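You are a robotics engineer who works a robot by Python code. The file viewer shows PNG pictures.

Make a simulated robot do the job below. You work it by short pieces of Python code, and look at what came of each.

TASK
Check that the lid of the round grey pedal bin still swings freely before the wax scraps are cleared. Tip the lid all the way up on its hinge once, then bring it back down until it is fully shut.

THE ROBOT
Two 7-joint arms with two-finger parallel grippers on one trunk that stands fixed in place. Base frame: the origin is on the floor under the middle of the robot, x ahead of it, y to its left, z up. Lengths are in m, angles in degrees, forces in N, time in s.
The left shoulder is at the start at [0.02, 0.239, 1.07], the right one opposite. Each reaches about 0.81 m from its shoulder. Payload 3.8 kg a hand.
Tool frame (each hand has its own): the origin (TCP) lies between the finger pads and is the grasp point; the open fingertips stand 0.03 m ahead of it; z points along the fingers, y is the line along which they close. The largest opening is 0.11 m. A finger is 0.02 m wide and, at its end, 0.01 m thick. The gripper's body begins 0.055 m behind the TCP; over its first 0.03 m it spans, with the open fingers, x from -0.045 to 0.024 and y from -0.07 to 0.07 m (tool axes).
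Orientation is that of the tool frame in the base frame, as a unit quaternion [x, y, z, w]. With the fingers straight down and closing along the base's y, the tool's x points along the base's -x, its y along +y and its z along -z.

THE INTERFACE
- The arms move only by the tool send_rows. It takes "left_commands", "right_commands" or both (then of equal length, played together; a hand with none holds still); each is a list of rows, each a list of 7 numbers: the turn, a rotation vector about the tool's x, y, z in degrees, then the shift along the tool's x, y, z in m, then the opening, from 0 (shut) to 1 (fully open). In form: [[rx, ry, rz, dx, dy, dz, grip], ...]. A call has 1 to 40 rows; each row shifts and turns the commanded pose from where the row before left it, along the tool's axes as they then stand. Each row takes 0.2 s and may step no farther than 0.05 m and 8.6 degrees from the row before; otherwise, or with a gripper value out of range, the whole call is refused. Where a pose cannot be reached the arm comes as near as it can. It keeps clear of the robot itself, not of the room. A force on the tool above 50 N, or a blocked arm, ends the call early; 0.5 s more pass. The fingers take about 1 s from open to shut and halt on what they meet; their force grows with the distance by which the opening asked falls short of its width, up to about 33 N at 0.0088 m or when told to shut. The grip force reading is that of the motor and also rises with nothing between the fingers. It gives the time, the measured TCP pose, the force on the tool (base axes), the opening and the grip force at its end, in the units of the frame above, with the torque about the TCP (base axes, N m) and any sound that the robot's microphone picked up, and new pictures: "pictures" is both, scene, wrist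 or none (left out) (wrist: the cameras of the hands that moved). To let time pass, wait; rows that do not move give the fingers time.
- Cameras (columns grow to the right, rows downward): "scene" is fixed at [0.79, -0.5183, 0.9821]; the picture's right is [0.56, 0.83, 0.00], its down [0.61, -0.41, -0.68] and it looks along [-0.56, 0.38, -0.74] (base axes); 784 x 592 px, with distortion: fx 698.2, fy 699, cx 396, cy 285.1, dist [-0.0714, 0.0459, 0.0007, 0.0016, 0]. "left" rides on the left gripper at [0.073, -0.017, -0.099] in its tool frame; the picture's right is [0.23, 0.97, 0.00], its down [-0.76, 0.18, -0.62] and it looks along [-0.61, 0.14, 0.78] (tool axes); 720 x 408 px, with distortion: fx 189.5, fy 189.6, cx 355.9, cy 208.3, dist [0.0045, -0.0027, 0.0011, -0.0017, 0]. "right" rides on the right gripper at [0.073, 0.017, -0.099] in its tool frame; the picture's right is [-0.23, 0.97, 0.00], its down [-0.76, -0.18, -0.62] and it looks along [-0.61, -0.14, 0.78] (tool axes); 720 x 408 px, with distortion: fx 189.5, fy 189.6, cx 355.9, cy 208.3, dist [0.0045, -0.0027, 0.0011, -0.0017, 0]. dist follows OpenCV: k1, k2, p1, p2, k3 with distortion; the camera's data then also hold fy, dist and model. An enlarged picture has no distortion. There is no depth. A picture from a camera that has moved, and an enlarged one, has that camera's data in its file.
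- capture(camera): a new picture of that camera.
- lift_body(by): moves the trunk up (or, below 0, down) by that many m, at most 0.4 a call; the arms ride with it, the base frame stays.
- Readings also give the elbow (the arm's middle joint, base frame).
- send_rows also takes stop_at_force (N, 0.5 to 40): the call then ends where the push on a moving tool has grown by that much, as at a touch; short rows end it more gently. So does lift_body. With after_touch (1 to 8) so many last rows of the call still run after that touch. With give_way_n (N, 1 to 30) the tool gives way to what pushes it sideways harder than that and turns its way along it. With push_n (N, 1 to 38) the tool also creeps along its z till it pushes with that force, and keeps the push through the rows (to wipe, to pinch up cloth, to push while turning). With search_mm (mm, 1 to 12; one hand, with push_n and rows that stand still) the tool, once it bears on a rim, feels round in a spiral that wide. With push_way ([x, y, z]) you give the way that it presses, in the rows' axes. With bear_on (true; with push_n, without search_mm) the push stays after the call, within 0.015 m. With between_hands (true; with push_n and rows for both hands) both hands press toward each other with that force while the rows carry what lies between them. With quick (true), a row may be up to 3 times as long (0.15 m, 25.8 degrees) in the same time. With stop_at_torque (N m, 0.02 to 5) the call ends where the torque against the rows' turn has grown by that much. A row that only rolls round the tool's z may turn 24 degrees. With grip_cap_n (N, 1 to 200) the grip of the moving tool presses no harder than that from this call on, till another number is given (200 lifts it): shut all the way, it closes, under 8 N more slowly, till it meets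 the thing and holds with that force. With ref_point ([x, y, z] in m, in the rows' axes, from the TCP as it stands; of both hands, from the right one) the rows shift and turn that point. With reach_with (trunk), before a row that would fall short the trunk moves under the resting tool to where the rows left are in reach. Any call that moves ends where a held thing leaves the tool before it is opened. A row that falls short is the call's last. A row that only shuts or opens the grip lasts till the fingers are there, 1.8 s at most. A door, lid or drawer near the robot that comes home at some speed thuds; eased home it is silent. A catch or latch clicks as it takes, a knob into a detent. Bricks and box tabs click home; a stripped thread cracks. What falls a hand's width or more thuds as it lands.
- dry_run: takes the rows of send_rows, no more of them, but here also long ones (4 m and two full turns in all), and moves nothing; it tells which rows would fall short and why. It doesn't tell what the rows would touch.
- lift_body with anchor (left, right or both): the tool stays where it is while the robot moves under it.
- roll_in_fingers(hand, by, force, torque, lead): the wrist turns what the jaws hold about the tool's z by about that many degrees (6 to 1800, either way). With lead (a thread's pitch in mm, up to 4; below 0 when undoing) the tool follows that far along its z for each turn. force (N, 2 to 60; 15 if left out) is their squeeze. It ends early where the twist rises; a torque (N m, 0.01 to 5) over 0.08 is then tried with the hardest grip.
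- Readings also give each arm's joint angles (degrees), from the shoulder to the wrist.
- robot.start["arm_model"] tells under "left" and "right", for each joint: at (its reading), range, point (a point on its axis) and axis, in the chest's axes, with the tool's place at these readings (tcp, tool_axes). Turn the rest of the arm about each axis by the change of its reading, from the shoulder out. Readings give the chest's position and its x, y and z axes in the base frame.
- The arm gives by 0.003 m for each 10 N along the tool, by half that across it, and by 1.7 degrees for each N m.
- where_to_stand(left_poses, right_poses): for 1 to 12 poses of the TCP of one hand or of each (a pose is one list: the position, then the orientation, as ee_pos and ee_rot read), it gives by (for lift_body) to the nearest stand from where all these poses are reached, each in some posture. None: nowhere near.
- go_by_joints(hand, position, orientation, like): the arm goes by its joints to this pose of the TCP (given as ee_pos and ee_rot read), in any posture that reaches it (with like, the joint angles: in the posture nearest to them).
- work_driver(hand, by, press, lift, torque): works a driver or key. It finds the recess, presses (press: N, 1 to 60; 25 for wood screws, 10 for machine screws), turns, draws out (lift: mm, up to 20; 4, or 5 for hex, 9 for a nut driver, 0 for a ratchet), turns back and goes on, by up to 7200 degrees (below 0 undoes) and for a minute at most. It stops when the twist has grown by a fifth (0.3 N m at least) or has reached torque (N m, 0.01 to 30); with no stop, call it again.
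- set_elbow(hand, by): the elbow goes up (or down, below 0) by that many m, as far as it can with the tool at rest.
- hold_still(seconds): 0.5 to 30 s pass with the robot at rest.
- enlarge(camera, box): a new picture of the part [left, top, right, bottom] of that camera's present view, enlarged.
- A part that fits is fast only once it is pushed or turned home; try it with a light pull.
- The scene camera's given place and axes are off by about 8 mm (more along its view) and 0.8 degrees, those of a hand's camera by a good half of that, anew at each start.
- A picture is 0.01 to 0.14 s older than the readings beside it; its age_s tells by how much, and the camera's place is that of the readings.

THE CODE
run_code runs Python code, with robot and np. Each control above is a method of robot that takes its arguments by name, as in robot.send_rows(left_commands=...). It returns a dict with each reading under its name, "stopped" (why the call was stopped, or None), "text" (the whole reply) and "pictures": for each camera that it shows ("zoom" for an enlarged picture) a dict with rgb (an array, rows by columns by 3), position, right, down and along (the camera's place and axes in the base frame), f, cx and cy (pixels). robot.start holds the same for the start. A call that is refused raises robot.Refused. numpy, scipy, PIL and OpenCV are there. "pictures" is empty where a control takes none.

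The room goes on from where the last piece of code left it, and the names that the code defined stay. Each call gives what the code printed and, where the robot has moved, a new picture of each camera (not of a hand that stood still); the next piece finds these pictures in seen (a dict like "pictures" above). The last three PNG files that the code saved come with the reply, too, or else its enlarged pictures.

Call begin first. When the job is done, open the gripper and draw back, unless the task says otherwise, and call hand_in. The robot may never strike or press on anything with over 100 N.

Request:
begin()

```text
The code runs in /workdir/runs/start0.
time: 0.0
left_ee_pos: [0.2924, -0.0092, 0.5847]
left_ee_rot: [0.0, 1.0, 0.0, 0.0]
left_contact_force: [-0.2, -0.5, 0.4]
left_wrist_torque: [0.01, 0.0, 0.02]
left_width: 0.1102
left_gripper_force: 0.1
left_joint angles: [0.8, -10.3, -35.3, 92.6, -8.1, -99.2, 34.6]
left_elbow: [0.0463, 0.1679, 0.757]
right_ee_pos: [0.2717, -0.3229, 0.5781]
right_ee_rot: [0.0, 1.0, 0.001, 0.0]
right_contact_force: [0.7, 0.6, 0.1]
right_wrist_torque: [0.0, 0.0, -0.02]
right_width: 0.1101
right_gripper_force: 0.1
right_joint angles: [-11.3, 38.8, -16.3, 110.7, 32.4, -86.0, 25.3]
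right_elbow: [-0.0004, -0.433, 0.8144]
trunk travel left (down, up): [-0.167, 0.403]
chest position: [-0.0009, -0.0001, 1.0704]
chest axes: [[1.0, 0.0, 0.0], [0.0, 1.0, 0.0], [0.0, 0.0, 1.0]]
at 0 s; pictures: scene, right, left
```

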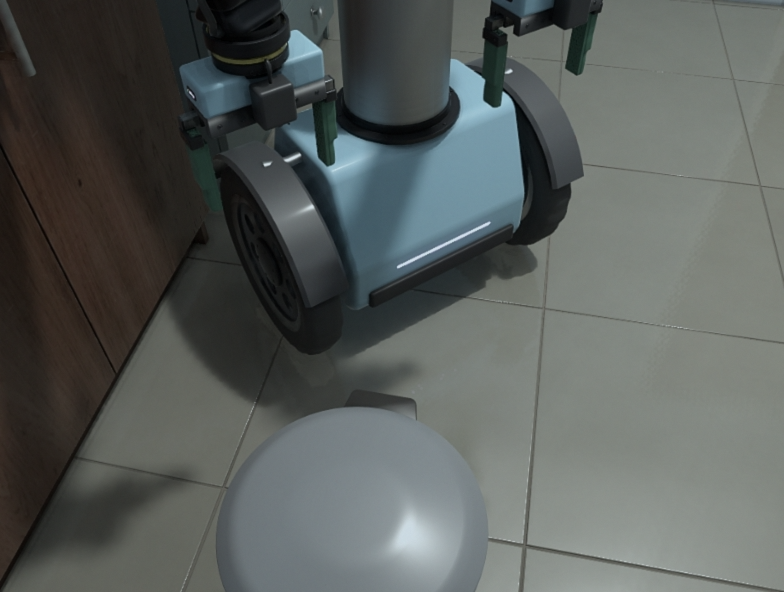

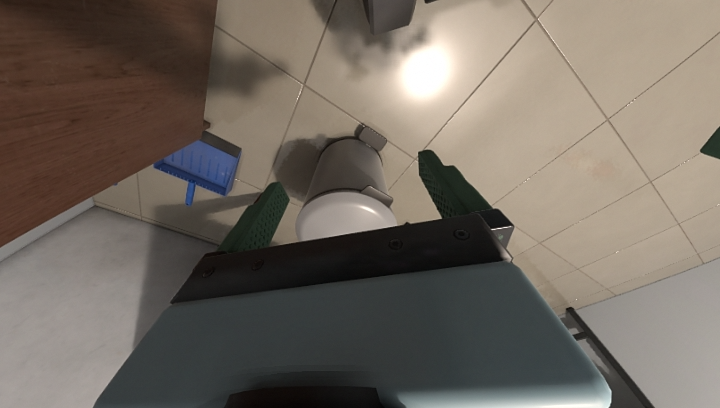

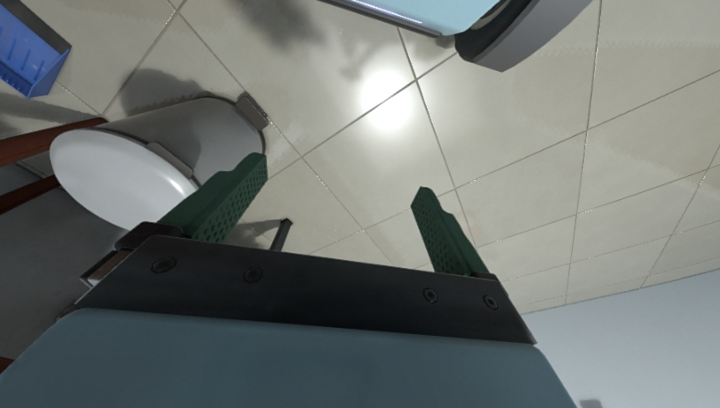

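```python
print(robot.start.keys())
for k,v in robot.start['pictures'].items():
    print(k,{a:b for a,b in v.items() if a!='rgb'})
print(robot.start['arm_model'])
from PIL import Image
r=robot.enlarge(camera='scene',box=[180,340,520,592]); Image.fromarray(r['pictures']['zoom']['rgb']).save('a.png')
r=robot.enlarge(camera='right',box=[260,100,440,250]); Image.fromarray(r['pictures']['zoom']['rgb']).save('b.png')
r=robot.enlarge(camera='left',box=[30,60,300,250]); Image.fromarray(r['pictures']['zoom']['rgb']).save('c.png')
print({a:b for a,b in r['pictures']['zoom'].items() if a!='rgb'})
```

```text
dict_keys(['stopped', 'text', 'time', 'left_ee_pos', 'left_ee_rot', 'left_contact_force', 'left_wrist_torque', 'left_width', 'left_gripper_force', 'left_joint angles', 'left_elbow', 'right_ee_pos', 'right_ee_rot', 'right_contact_force', 'right_wrist_torque', 'right_width', 'right_gripper_force', 'right_joint angles', 'right_elbow', 'trunk travel left (down, up)', 'chest position', 'chest axes', 'pictures', 'arm_model'])
scene {'position': array([ 0.79  , -0.5183,  0.9821]), 'right': array([0.5575, 0.8302, 0.    ]), 'down': array([ 0.6112, -0.4105, -0.6767]), 'along': array([-0.5618,  0.3773, -0.7362]), 'f': 698.2, 'cx': 396.0, 'cy': 285.1, 'fy': 699.0, 'dist': array([-0.0714,  0.0459,  0.0007,  0.0016,  0.    ]), 'model': 'radial', 'age_s': 0.071}
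right {'position': array([ 0.1984, -0.3059,  0.6761]), 'right': array([ 2.266e-01,  9.740e-01, -9.000e-04]), 'down': array([ 0.7617, -0.1766,  0.6234]), 'along': array([ 0.607 , -0.142 , -0.7819]), 'f': 189.5, 'cx': 355.9, 'cy': 208.3, 'fy': 189.6, 'dist': array([ 0.0045, -0.0027,  0.0011, -0.0017,  0.    ]), 'model': 'radial', 'age_s': 0.071}
left {'position': array([ 0.218 , -0.0242,  0.6826]), 'right': array([-2.271e-01,  9.738e-01, -4.000e-04]), 'down': array([0.7621, 0.1781, 0.6225]), 'along': array([ 0.6063,  0.1411, -0.7826]), 'f': 189.5, 'cx': 355.9, 'cy': 208.3, 'fy': 189.6, 'dist': array([ 0.0045, -0.0027,  0.0011, -0.0017,  0.    ]), 'model': 'radial', 'age_s': 0.071}
{'left': {'at': [0.79, -10.33, -35.35, 92.64, -8.05, -99.23, 34.58], 'range': [[-66.0, 170.0], [-23.0, 147.0], [-147.0, 147.0], [2.0, 144.0], [-164.0, 164.0], [-115.0, 115.0], [-172.0, 172.0]], 'point': [[0.02, 0.1698, 0.0], [0.02, 0.2388, 0.0], [0.0213, 0.2215, -0.0951], [0.0484, 0.1642, -0.3137], [0.1274, 0.1047, -0.3274], [0.2918, -0.0086, -0.295], [0.2918, -0.0086, -0.35]], 'axis': [[0.0, -1.0, 0.0], [0.9999, 0.0, 0.0138], [-0.0135, 0.1793, 0.9837], [-0.5805, -0.8025, 0.1383], [-0.8127, 0.5603, -0.1602], [-0.5676, -0.8233, 0.0], [0.0001, -0.0001, 1.0]], 'slides': [False, False, False, False, False, False, False], 'tcp': [0.2918, -0.0086, -0.485], 'tool_axes': [[-1.0, 0.0, 0.0001], [0.0, 1.0, 0.0001], [-0.0001, 0.0001, -1.0]]}, 'right': {'at': [-11.35, 38.83, -16.34, 110.66, 32.36, -86.05, 25.26], 'range': [[-66.0, 170.0], [-23.0, 147.0], [-147.0, 147.0], [2.0, 144.0], [-164.0, 164.0], [-115.0, 115.0], [-172.0, 172.0]], 'point': [[0.02, -0.1698, 0.0], [0.02, -0.2388, 0.0], [0.0052, -0.2995, -0.0739], [-0.0026, -0.4345, -0.2569], [0.0885, -0.409, -0.2884], [0.271, -0.3227, -0.3024], [0.271, -0.3227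, -0.3574]], 'axis': [[0.0, -1.0, 0.0], [-0.9805, 0.0, 0.1968], [-0.1533, -0.627, -0.7638], [0.3942, -0.7475, 0.5346], [0.902, 0.4263, -0.069], [0.4273, -0.9041, 0.0007], [0.0002, -0.0007, -1.0]], 'slides': [False, False, False, False, False, False, False], 'tcp': [0.2711, -0.3228, -0.4924], 'tool_axes': [[-1.0, -0.0007, -0.0002], [-0.0007, 1.0, -0.0007], [0.0002, -0.0007, -1.0]]}}
{'position': array([ 0.218 , -0.0242,  0.6826]), 'right': array([-2.271e-01,  9.738e-01, -4.000e-04]), 'down': array([0.7621, 0.1781, 0.6225]), 'along': array([ 0.6063,  0.1411, -0.7826]), 'f': 404.0, 'cx': 770.8, 'cy': 322.6, 'age_s': 0.071}
at 0 s; pictures: a.png, b.png, c.png
```

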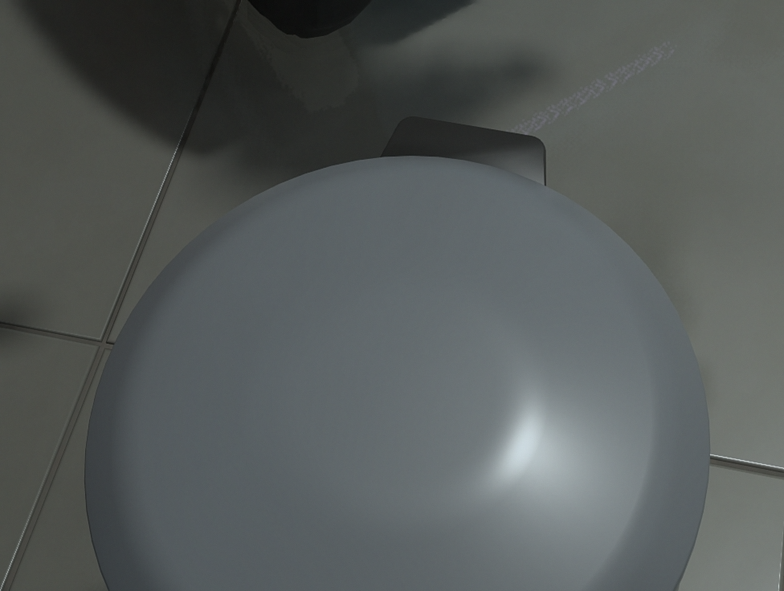

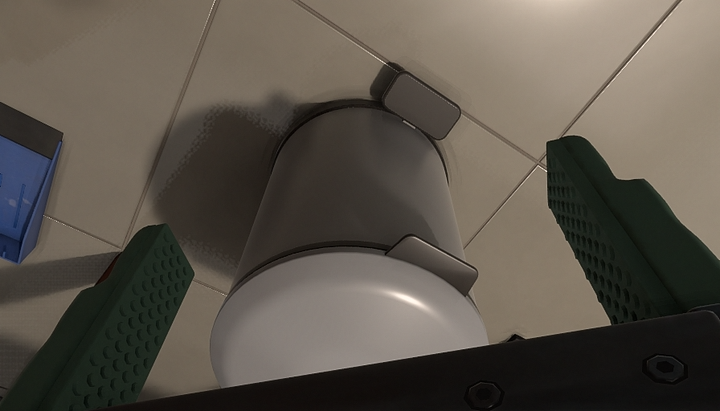

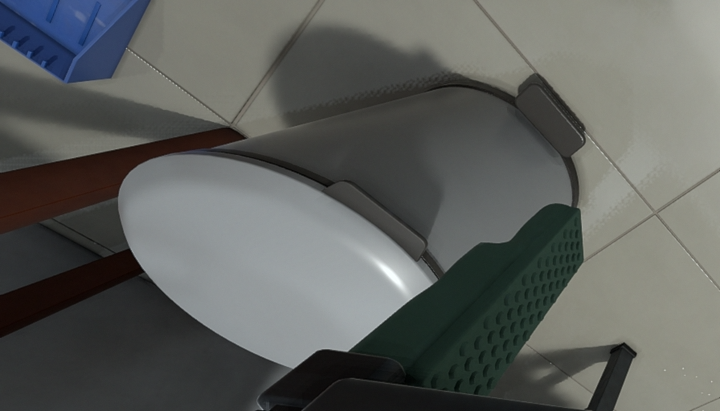

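```python
import cv2
from scipy.spatial.transform import Rotation as Rot
from scipy.optimize import least_squares
def ray(c,u,v):
    fy=c.get('fy',c['f'])
    if 'dist' in c:
        K=np.array([[c['f'],0,c['cx']],[0,fy,c['cy']],[0,0,1.]])
        x,y=cv2.undistortPoints(np.array([[[u,v]]],float),K,np.array(c['dist']))[0,0]
    else: x,y=(u-c['cx'])/c['f'],(v-c['cy'])/fy
    d=c['along']+x*c['right']+y*c['down']
    return np.array(c['position']),d/np.linalg.norm(d)
def proj(c,P):
    P=np.atleast_2d(P)-c['position']
    q=np.c_[P@c['right'],P@c['down'],P@c['along']]
    fy=c.get('fy',c['f'])
    K=np.array([[c['f'],0,c['cx']],[0,fy,c['cy']],[0,0,1.]])
    return cv2.projectPoints(q,np.zeros(3),np.zeros(3),K,np.array(c.get('dist',np.zeros(5)),float))[0][:,0]
def tri(rs):
    A=np.zeros((3,3));b=np.zeros(3)
    for o,d in rs:
        M=np.eye(3)-np.outer(d,d);A+=M;b+=M@o
    p=np.linalg.solve(A,b)
    return p,[round(float(np.linalg.norm(np.cross(p-o,d))),4) for o,d in rs]
def onz(r,z):
    o,d=r;return o+d*(z-o[2])/d[2]
zs=robot.enlarge(camera='scene',box=[180,340,520,592])['pictures']['zoom']
zr=robot.enlarge(camera='right',box=[260,100,440,250])['pictures']['zoom']
zl=robot.enlarge(camera='left',box=[30,60,300,250])['pictures']['zoom']
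A=tri([ray(zs,403,115),ray(zr,410,232),ray(zl,345,178)]);B=tri([ray(zs,546,138),ray(zr,481,270),ray(zl,429,241)])
print(A,B)
print('pedal',tri([ray(zr,402,68),ray(zl,540,80)]),tri([ray(zr,464,110),ray(zl,588,136)]))
for z in [A[0][2],A[0][2]+.01]:
    pts=np.array([onz(ray(zs,*p),z)[:2] for p in [(85,470),(105,350),(170,250),(260,190),(400,155),(546,186),(640,260),(700,380),(710,460),(680,590),(107,590)]])
    s=least_squares(lambda x:np.linalg.norm(pts-x[:2],axis=1)-x[2],[.5,-.3,.1]);print(z,s.x,s.fun.round(4))
```

```text
(array([ 0.40358428, -0.32516536,  0.35329586]), [0.0094, 0.0066, 0.0073]) (array([ 0.45149239, -0.27725285,  0.35098447]), [0.0105, 0.0071, 0.0075])
pedal (array([ 0.37090278, -0.31450987,  0.03901427]), [0.002, 0.002]) (array([ 0.4302495 , -0.2509968 ,  0.04709163]), [0.0002, 0.0002])
0.35329586161136534 [ 0.53687853 -0.39896202  0.12787609] [-0.0017  0.0009  0.0022 -0.0001 -0.0005 -0.0003 -0.0007 -0.0009  0.0002
  0.0018 -0.0009]
0.36329586161136534 [ 0.54090397 -0.40085988  0.12584245] [-0.0017  0.0008  0.0022 -0.0001 -0.0005 -0.0003 -0.0007 -0.0009  0.0002
  0.0018 -0.0009]
at 0 s; pictures: 005_zoom.png, 006_zoom.png, 007_zoom.png
```

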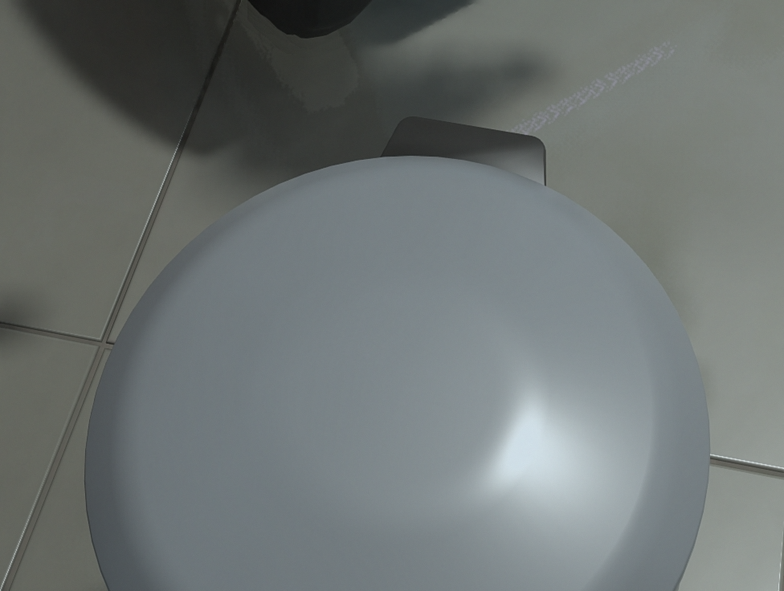

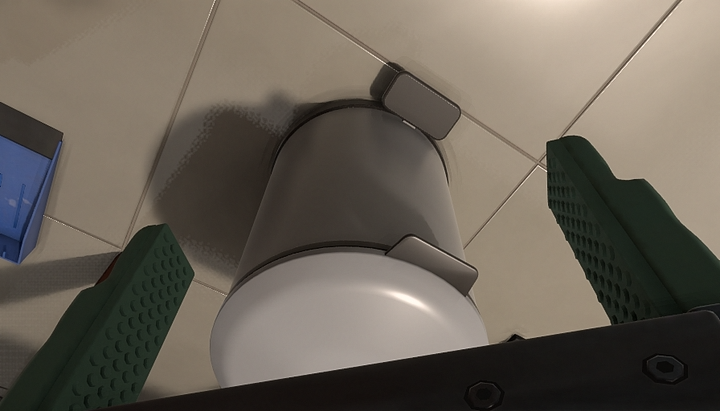

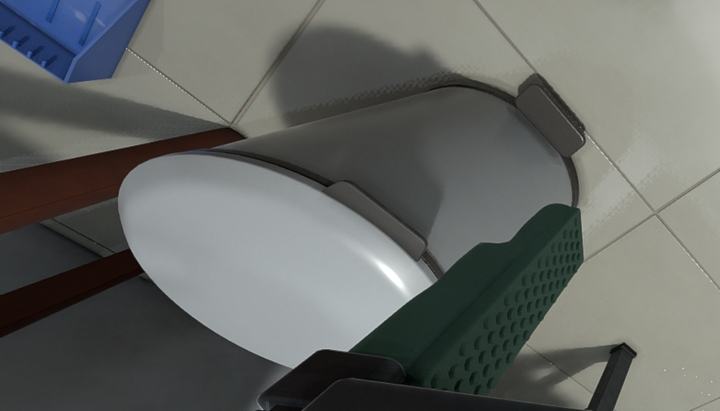

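```python
S=robot.start['pictures']
print('cab',[onz(ray(S['scene'],*p),0).round(3) for p in [(205,242),(118,375),(5,585)]])
print('cab R',[onz(ray(S['right'],*p),0).round(3) for p in [(216,2),(205,125)]])
print('dustpan',[onz(ray(S['right'],*p),0).round(3) for p in [(205,130),(240,150),(228,195),(190,205)]])
print('legs',[onz(ray(zl,*p),0).round(3) for p in [(240,135),(140,260),(625,350)]])
for k in ['scene','right','left']:
    im=S[k]['rgb'].astype(float)/255
    Image.fromarray((im**0.6*255).astype(np.uint8)).resize((im.shape[1]*2,im.shape[0]*2),Image.LANCZOS).save(k+'.png')
```

```text
cab [array([-0.276, -0.272,  0.   ]), array([-0.053, -0.532,  0.   ]), array([ 0.207, -0.786,  0.   ])]
cab R [array([ 0.018, -0.614,  0.   ]), array([ 0.258, -0.842,  0.   ])]
dustpan [array([ 0.272, -0.853,  0.   ]), array([ 0.362, -0.779,  0.   ]), array([ 0.527, -0.948,  0.   ]), array([ 0.536, -1.147,  0.   ])]
legs [array([ 0.569, -0.802,  0.   ]), array([ 0.873, -1.118,  0.   ]), array([ 0.9  , -0.207,  0.   ])]
at 0 s; pictures: scene.png, right.png, left.png
```

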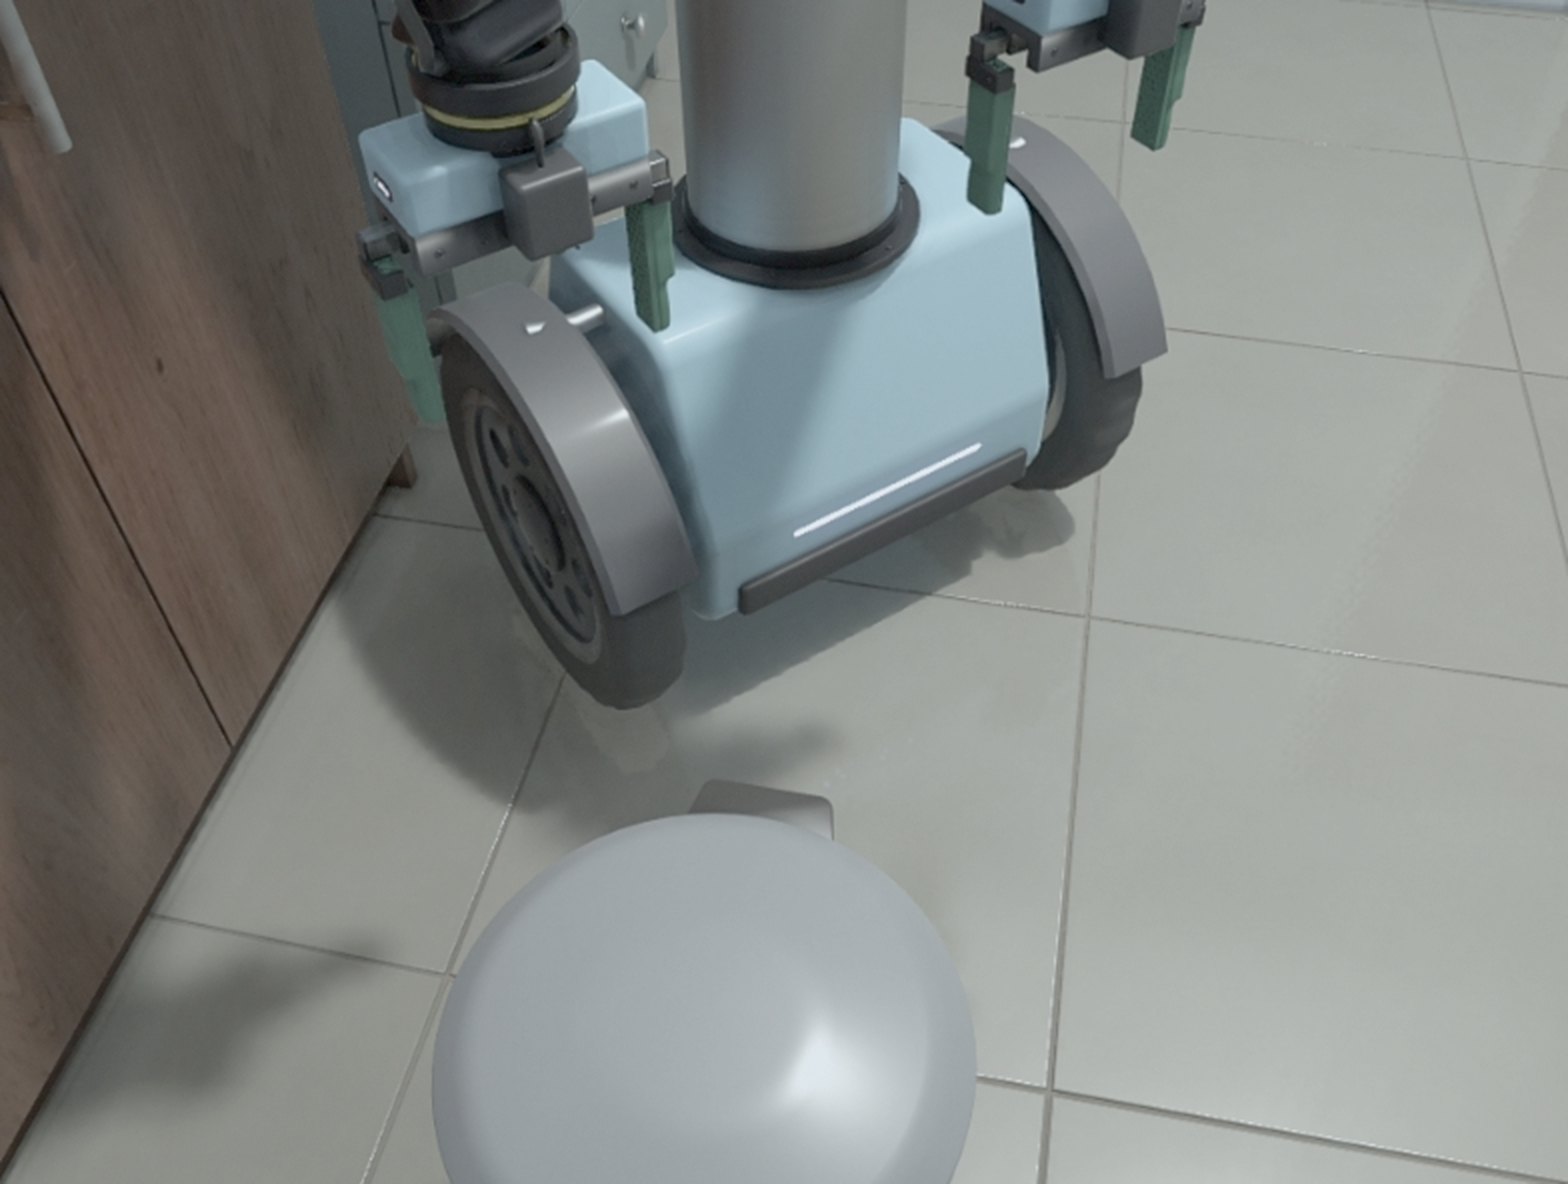

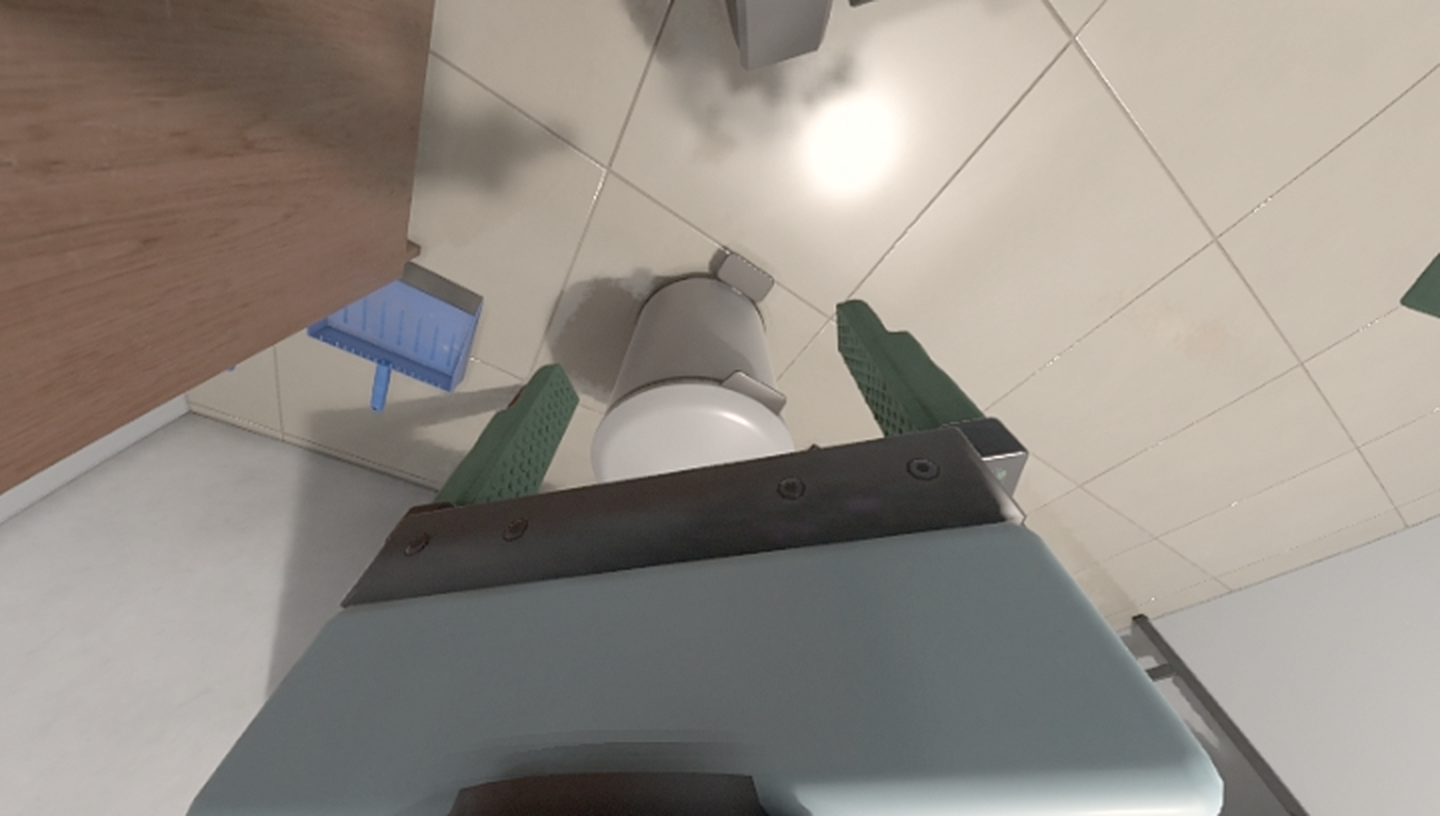

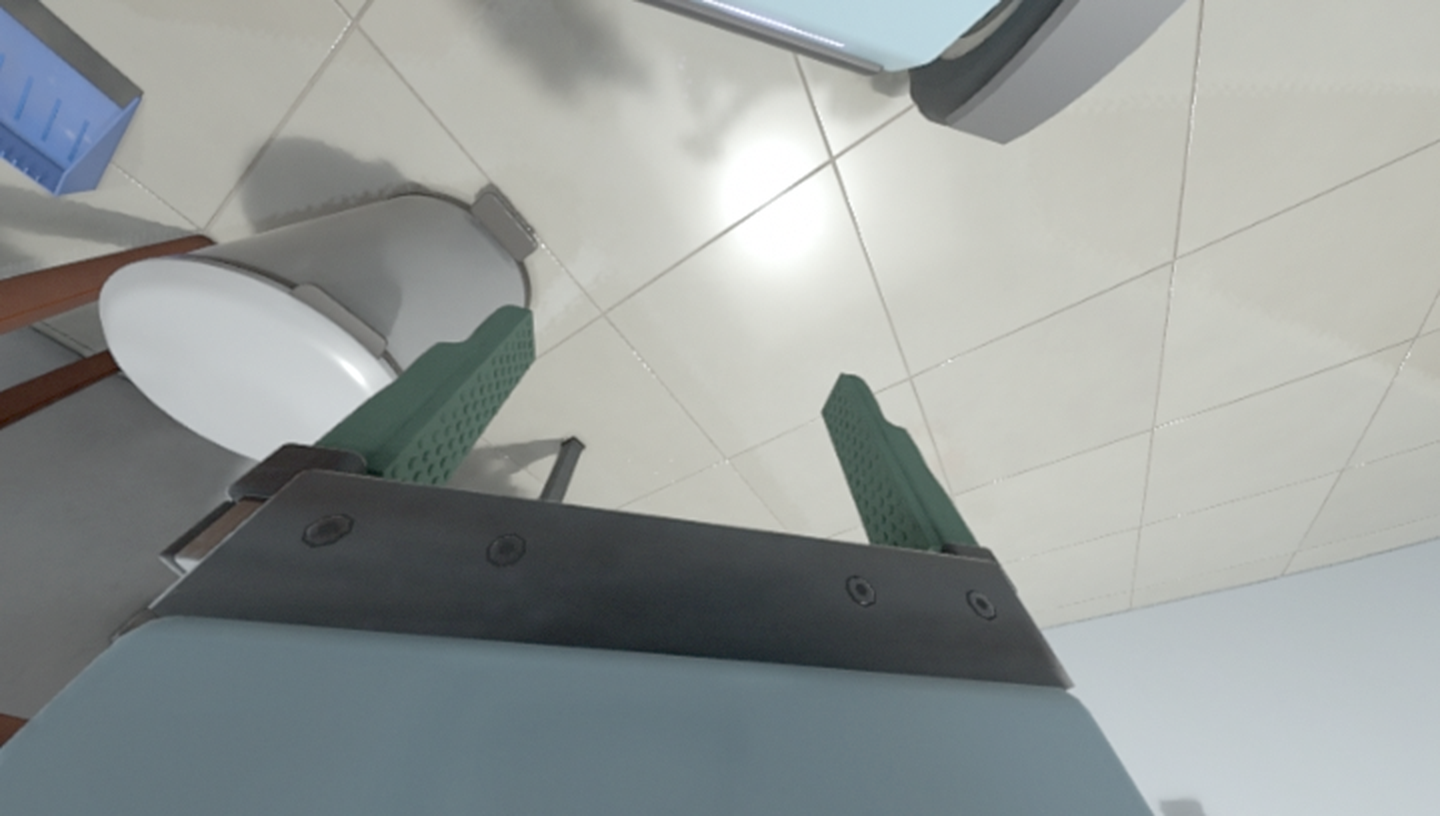

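```python
last=dict(robot.start)
def upd(r):
    global last
    for k,v in r.items():
        if k not in('pictures',): last[k]=v
    return r
def pose(h): return np.array(last[h+'_ee_pos'],float),Rot.from_quat(last[h+'_ee_rot'])
def frame(z,y):
    z=np.array(z,float);z/=np.linalg.norm(z);y=np.array(y,float);y-=z*(y@z);y/=np.linalg.norm(y)
    return Rot.from_matrix(np.c_[np.cross(y,z),y,z])
def rows_through(p,R,targets,grip,ds=0.03,da=6):
    rows=[]
    for (p1,R1) in targets:
        p1=np.array(p1,float)
        rv=(R.inv()*R1).as_rotvec()
        n=max(1,int(np.ceil(max(np.linalg.norm(p1-p)/ds,np.degrees(np.linalg.norm(rv))/da)-1e-6)))
        dp=(p1-p)/n
        for i in range(n):
            rows.append([*np.degrees(rv/n),*R.inv().apply(dp),grip])
            R=R*Rot.from_rotvec(rv/n)
        p=p1
    return [[float(x) for x in r] for r in rows]
def show(r,h):
    print(r['stopped'],{k[len(h)+1:]:r[k] for k in r if k.startswith(h+'_')})
def move(h,p1,R1,grip,ds=0.03,da=6,dry=False,**kw):
    rows=rows_through(*pose(h),[(p1,R1)],grip,ds,da)
    if dry: print(robot.dry_run(**{h+'_commands':rows})['text']);return
    r=upd(robot.send_rows(**{h+'_commands':rows},**kw));print(r['text']);return r
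Rl=frame([0.45,-0.75,-0.45],[0.85,0.5,0])
print(Rl.as_matrix())
move('left',[0.42,-0.05,0.62],Rl,1,dry=True)
```

```text
[[-0.23196647  0.85842253  0.45749571]
 [ 0.39434299  0.51293104 -0.76249285]
 [-0.88920479  0.00353746 -0.45749571]]
every row is in reach
at 0 s; pictures: scene
```

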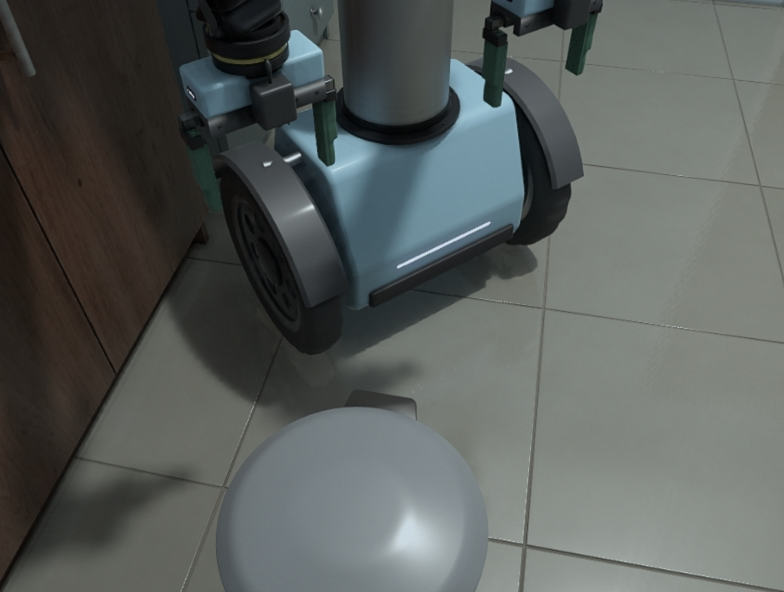

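```python
Rl=frame([0.35,-0.70,-0.55],[0.9,0.45,0])
r=move('left',[0.44,-0.03,0.62],Rl,1)
```

```text
time: 3.2
left_ee_pos: [0.4407, -0.0304, 0.6203]
left_ee_rot: [0.466, 0.755, -0.244, 0.392]
left_contact_force: [-0.4, 0.7, -0.4]
left_wrist_torque: [0.03, -0.01, 0.0]
left_width: 0.1102
left_gripper_force: 0.2
left_joint angles: [19.0, 14.1, -46.3, 82.4, 53.5, -37.4, -37.7]
left_elbow: [0.1433, 0.2962, 0.7763]
right_ee_pos: [0.2717, -0.3229, 0.5781]
right_ee_rot: [0.0, 1.0, 0.001, 0.0]
right_contact_force: [-0.4, 0.1, -1.6]
right_wrist_torque: [0.04, 0.01, 0.03]
right_width: 0.1101
right_gripper_force: 0.1
right_joint angles: [-11.3, 38.8, -16.3, 110.7, 32.4, -86.0, 25.3]
right_elbow: [-0.0004, -0.433, 0.8144]
left joints allow a turn about the tool's z of: [320.0, -170.0]
trunk travel left (down, up): [-0.167, 0.403]
chest position: [-0.0008, 0.0, 1.0704]
chest axes: [[1.0, 0.0, -0.0001], [0.0, 1.0, -0.0001], [0.0001, 0.0001, 1.0]]
at 3 s; pictures: scene, left
```

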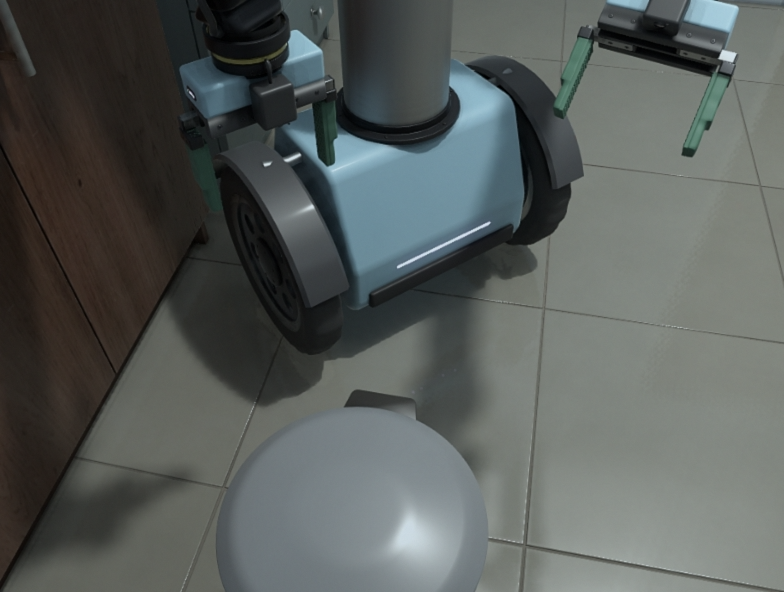

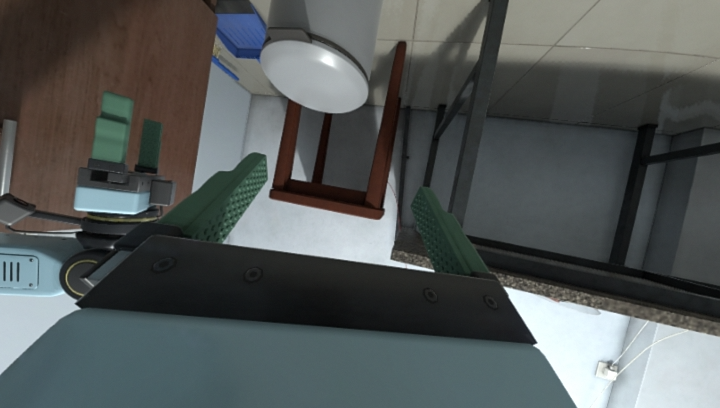

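```python
L1=seen['left']
print('leg',onz(ray(L1,402,42),0), 'top corners',[ray(L1,*p) for p in [(271,194),(384,212),(392,252)]])
def save(c,n,flip=False,g=0.7):
    im=(c['rgb']/255.)**g*255
    if flip: im=im[::-1,::-1]
    Image.fromarray(im.astype(np.uint8)).save(n)
zl2=robot.enlarge(camera='left',box=[230,10,410,130])['pictures']['zoom'];save(zl2,'a.png')
z=robot.enlarge(camera='left',box=[180,0,560,280])['pictures']['zoom'];save(z,'b.png',True)
```

```text
leg [ 0.83803656 -0.50896157  0.        ] top corners [(array([0.3699, 0.072 , 0.6164]), array([ 0.17917261, -0.98249069,  0.05108043])), (array([0.3699, 0.072 , 0.6164]), array([ 0.68457882, -0.72800399,  0.03690558])), (array([0.3699, 0.072 , 0.6164]), array([ 0.72209679, -0.65373246,  0.22629646]))]
at 3 s; pictures: a.png, b.png
```

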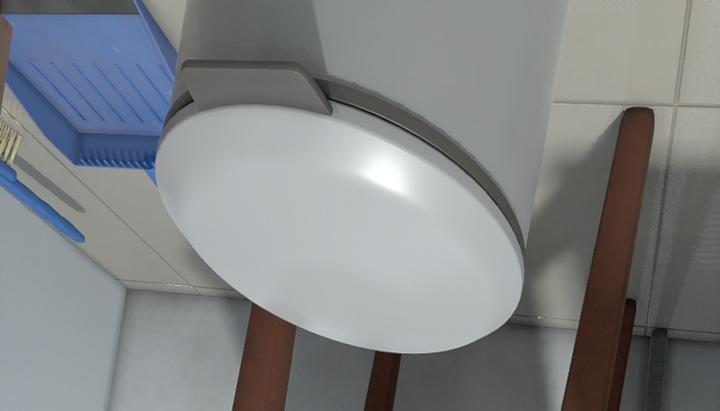

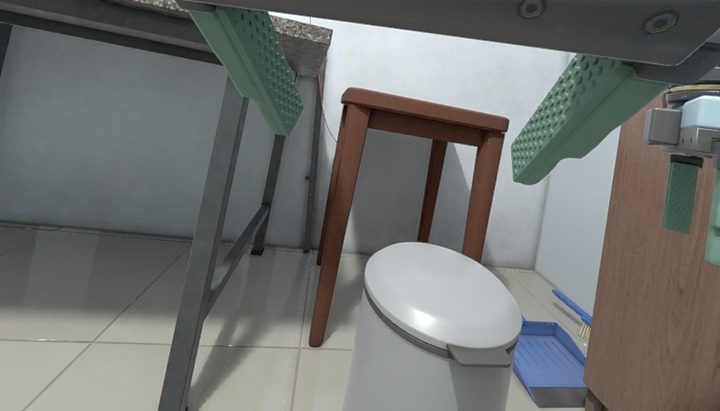

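```python
print('handle end',tri([ray(S['scene'],31,74),ray(L1,9,121)]))
for p in [(216,30),(196,160)]:
    o,d=ray(L1,*p); t=(-0.545-o[0]-o[1])/(d[0]+d[1]); print('cab edge',o+t*d)
print('tab',tri([ray(zr,410,232),ray(zl,345,178),ray(zl2,182,64)]),tri([ray(zr,481,270),ray(zl,429,241),ray(zl2,301,66)]))
print('tab root',tri([ray(zr,387,254),ray(zl2,196,108)]),tri([ray(zr,468,295),ray(zl,420,261),ray(zl2,332,114)]))
for p in [(403,115),(381,156),(546,138),(546,186)]: print(onz(ray(zs,*p),0.352))
z1=robot.enlarge(camera='left',box=[255,15,335,60])['pictures']['zoom'];save(z1,'a.png',False)
z2=robot.enlarge(camera='right',box=[345,175,405,210])['pictures']['zoom'];save(z2,'b.png',False)
z3=robot.enlarge(camera='scene',box=[320,360,452,460])['pictures']['zoom'];save(z3,'c.png',False)
```

```text
handle end (array([ 0.075496  , -0.47996568,  0.60855768]), [0.0135, 0.0135])
cab edge [ 0.27267673 -0.81767673  0.13423959]
cab edge [ 0.27230049 -0.81730049  0.58558267]
tab (array([ 0.39595445, -0.32585428,  0.35806364]), [0.0025, 0.0063, 0.0041]) (array([ 0.44238111, -0.27944919,  0.35631122]), [0.0027, 0.0059, 0.0034])
tab root (array([ 0.40519719, -0.34544027,  0.35950225]), [0.0014, 0.0014]) (array([ 0.46375554, -0.29181221,  0.35847599]), [0.0037, 0.0065, 0.003])
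[ 0.40986741 -0.318262    0.352     ]
[ 0.42361681 -0.338702    0.352     ]
[ 0.45833656 -0.26924496  0.352     ]
[ 0.47963581 -0.28417205  0.352     ]
at 3 s; pictures: a.png, b.png, c.png
```

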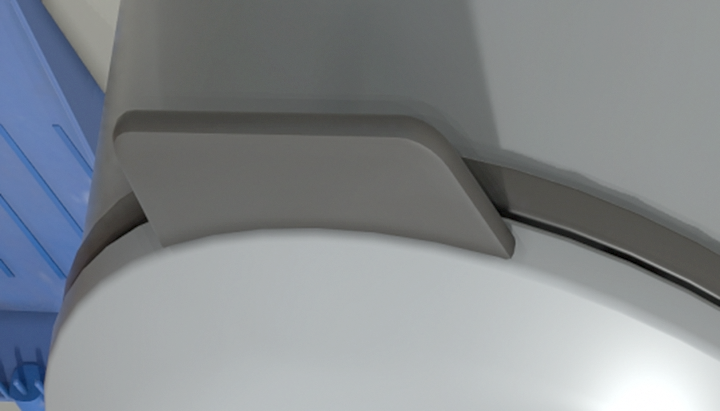

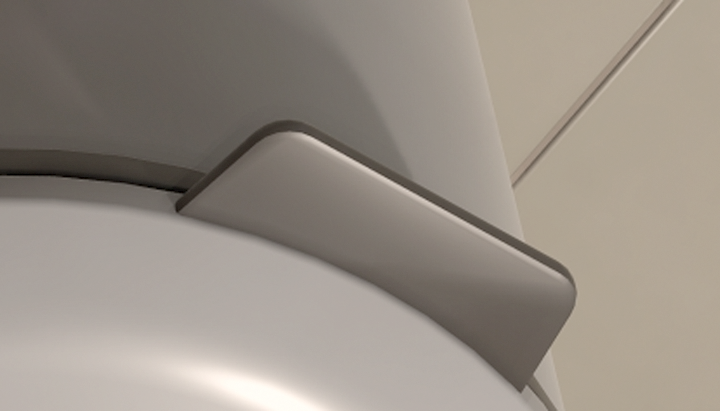

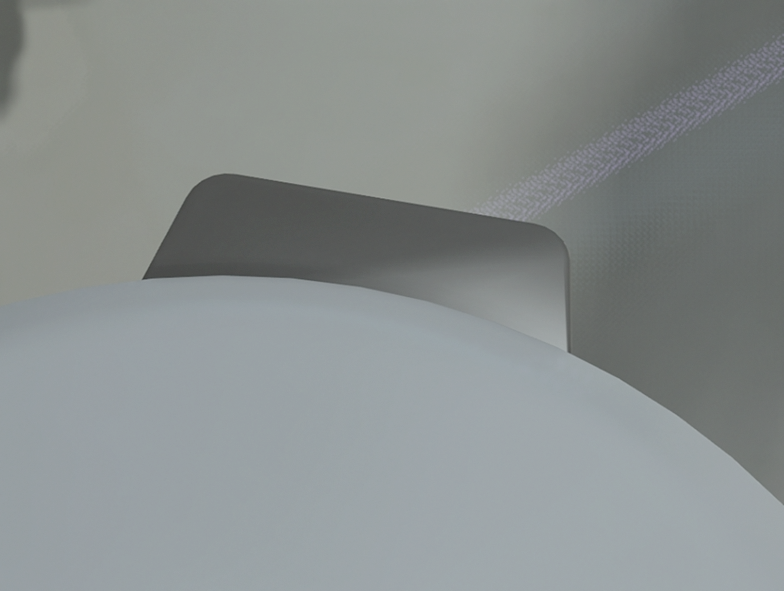

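```python
Z=np.array([0,0,1.]);f=np.array([-0.71,0.70,0]);f/=np.linalg.norm(f);ax=np.cross(Z,-f)
tab=np.array([0.419,-0.303,0.357])
def Rh(phi):
    p=np.radians(phi);return frame(-f*np.cos(p)-Z*np.sin(p),f*np.sin(p)-Z*np.cos(p))
H=tab-f*0.275
def P(p,R): return [*map(float,p),*map(float,R.as_quat())]
for th,phi in [(0,10),(0,20),(45,35),(90,50),(90,60),(105,50),(105,35),(115,30)]:
    t=np.radians(th);p=H+0.275*(f*np.cos(t)+Z*np.sin(t))
    print(th,phi,p.round(3),robot.where_to_stand(right_poses=[P(p,Rh(phi))])['text'])
move('right',tab+0.10*f+Z*0.22,Rh(20),1,dry=True)
r=upd(robot.set_elbow(hand='right',by=-0.03));show(r,'right')
```

```text
0 10 [ 0.419 -0.303  0.357] by: None
0 20 [ 0.419 -0.303  0.357] by: None
45 35 [ 0.476 -0.36   0.551] by: -0.1
90 50 [ 0.615 -0.496  0.632] by: -0.1
90 60 [ 0.615 -0.496  0.632] by: -0.1
105 50 [ 0.666 -0.546  0.623] by: None
105 35 [ 0.666 -0.546  0.623] by: None
115 30 [ 0.698 -0.578  0.606] by: None
every row is in reach
None {'ee_pos': [0.2715, -0.3227, 0.5781], 'ee_rot': [0.0, 1.0, 0.002, 0.0], 'contact_force': [-0.1, 0.8, -0.5], 'wrist_torque': [0.0, -0.01, -0.03], 'width': 0.1101, 'gripper_force': 0.1, 'joint angles': [-14.0, 28.1, -6.4, 110.6, 25.4, -91.6, 14.9], 'elbow': [-0.0202, -0.3886, 0.7886]}
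at 4 s; pictures: scene
```

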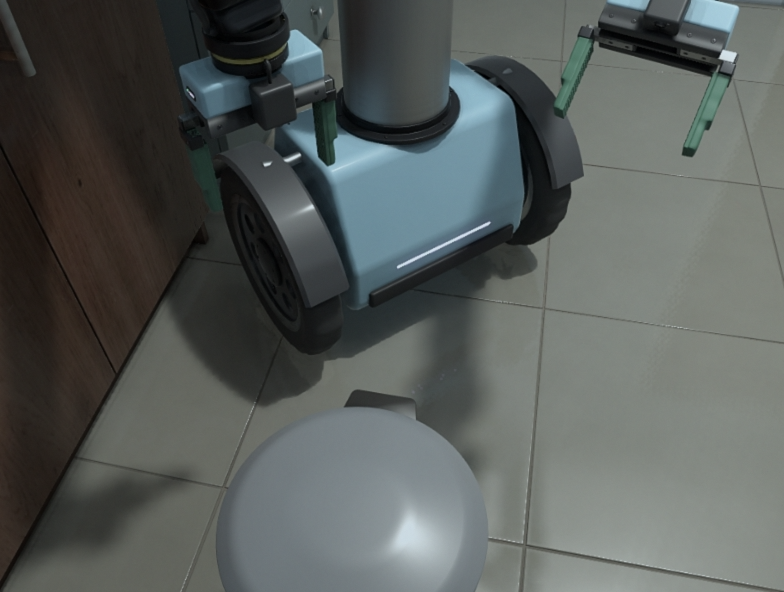

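```python
def stepmove(h,p1,R1,grip,chunk=4,ds=0.025,da=6):
    p0,R0=pose(h);rows=rows_through(p0,R0,[(p1,R1)],grip,ds,da)
    for i in range(0,len(rows),chunk):
        r=upd(robot.send_rows(**{h+'_commands':rows[i:i+chunk]}))
        e=r[h+'_elbow'];print(r['stopped'],r[h+'_ee_pos'],e,round(e[0]+e[1],3),r[h+'_joint angles'])
        if r['stopped'] or (h=='right' and e[0]+e[1]<-0.425): print('halt');break
    return r
r=stepmove('right',tab+0.06*f+Z*0.23,Rh(25),1)
```

```text
None [0.3015, -0.3038, 0.5815] [0.0053, -0.3825, 0.7793] -0.377 [-8.5, 27.8, -21.5, 111.2, 2.9, -91.6, 15.9]
None [0.3297, -0.2871, 0.5831] [0.0258, -0.3688, 0.7721] -0.343 [-3.5, 26.5, -35.3, 106.3, -18.8, -90.3, 15.0]
None [0.3604, -0.2687, 0.5857] [0.0489, -0.3538, 0.7662] -0.305 [1.7, 24.3, -47.0, 96.9, -38.4, -88.3, 14.3]
None [0.3759, -0.2596, 0.5869] [0.0605, -0.3455, 0.7653] -0.285 [4.2, 23.3, -51.9, 91.2, -46.9, -87.0, 14.1]
at 9 s; pictures: scene, right
```

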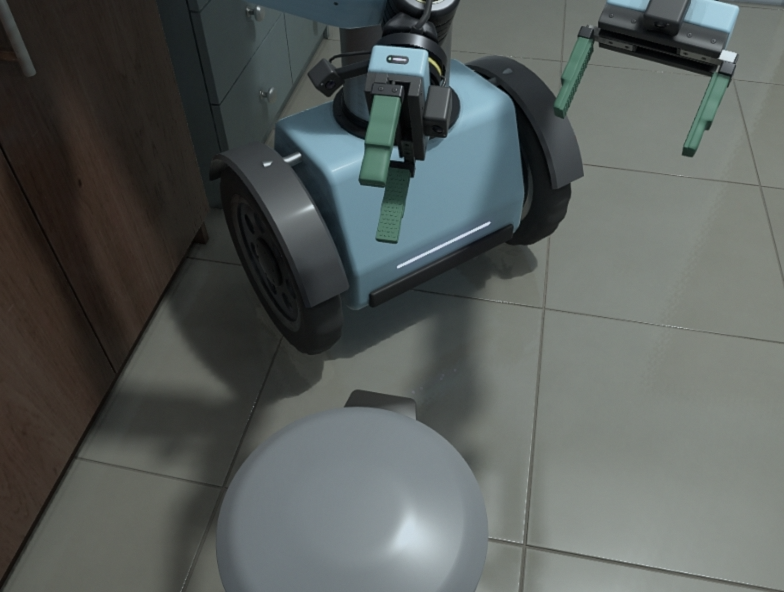

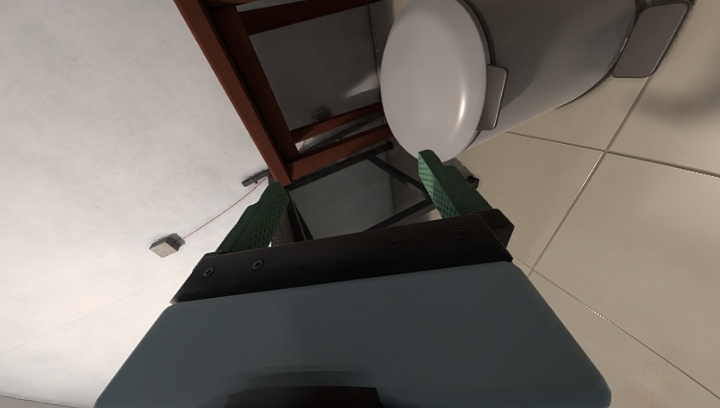

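```python
R1=seen['right']
zr3=robot.enlarge(camera='right',box=[370,0,640,170])['pictures']['zoom'];save(zr3,'a.png')
r=upd(robot.lift_body(by=-0.16));print(r['text'])
zr4=robot.enlarge(camera='right',box=[290,20,560,200])['pictures']['zoom'];save(zr4,'b.png')
zl4=robot.enlarge(camera='left',box=[180,20,450,200])['pictures']['zoom'];save(zl4,'c.png')
```

```text
time: 11.2
left_ee_pos: [0.4398, -0.0305, 0.4612]
left_ee_rot: [0.466, 0.756, -0.244, 0.391]
left_contact_force: [-0.4, 0.7, 0.1]
left_wrist_torque: [-0.01, 0.03, 0.0]
left_width: 0.1102
left_gripper_force: 0.1
left_joint angles: [18.9, 14.0, -46.3, 82.5, 53.3, -37.6, -37.4]
left_elbow: [0.1404, 0.2971, 0.62]
right_ee_pos: [0.3777, -0.2594, 0.4272]
right_ee_rot: [-0.327, 0.778, -0.495, 0.207]
right_contact_force: [-0.4, 1.0, 0.2]
right_wrist_torque: [0.02, 0.0, 0.0]
right_width: 0.1101
right_gripper_force: 0.1
right_joint angles: [4.5, 23.5, -52.1, 91.1, -46.5, -87.1, 14.3]
right_elbow: [0.0641, -0.3473, 0.6097]
trunk travel left (down, up): [-0.007, 0.563]
chest position: [-0.0, -0.0004, 0.9113]
chest axes: [[1.0, 0.0, -0.0001], [0.0, 1.0, 0.0], [0.0001, 0.0, 1.0]]
at 11 s; pictures: scene, right, left, a.png, b.png, c.png
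```

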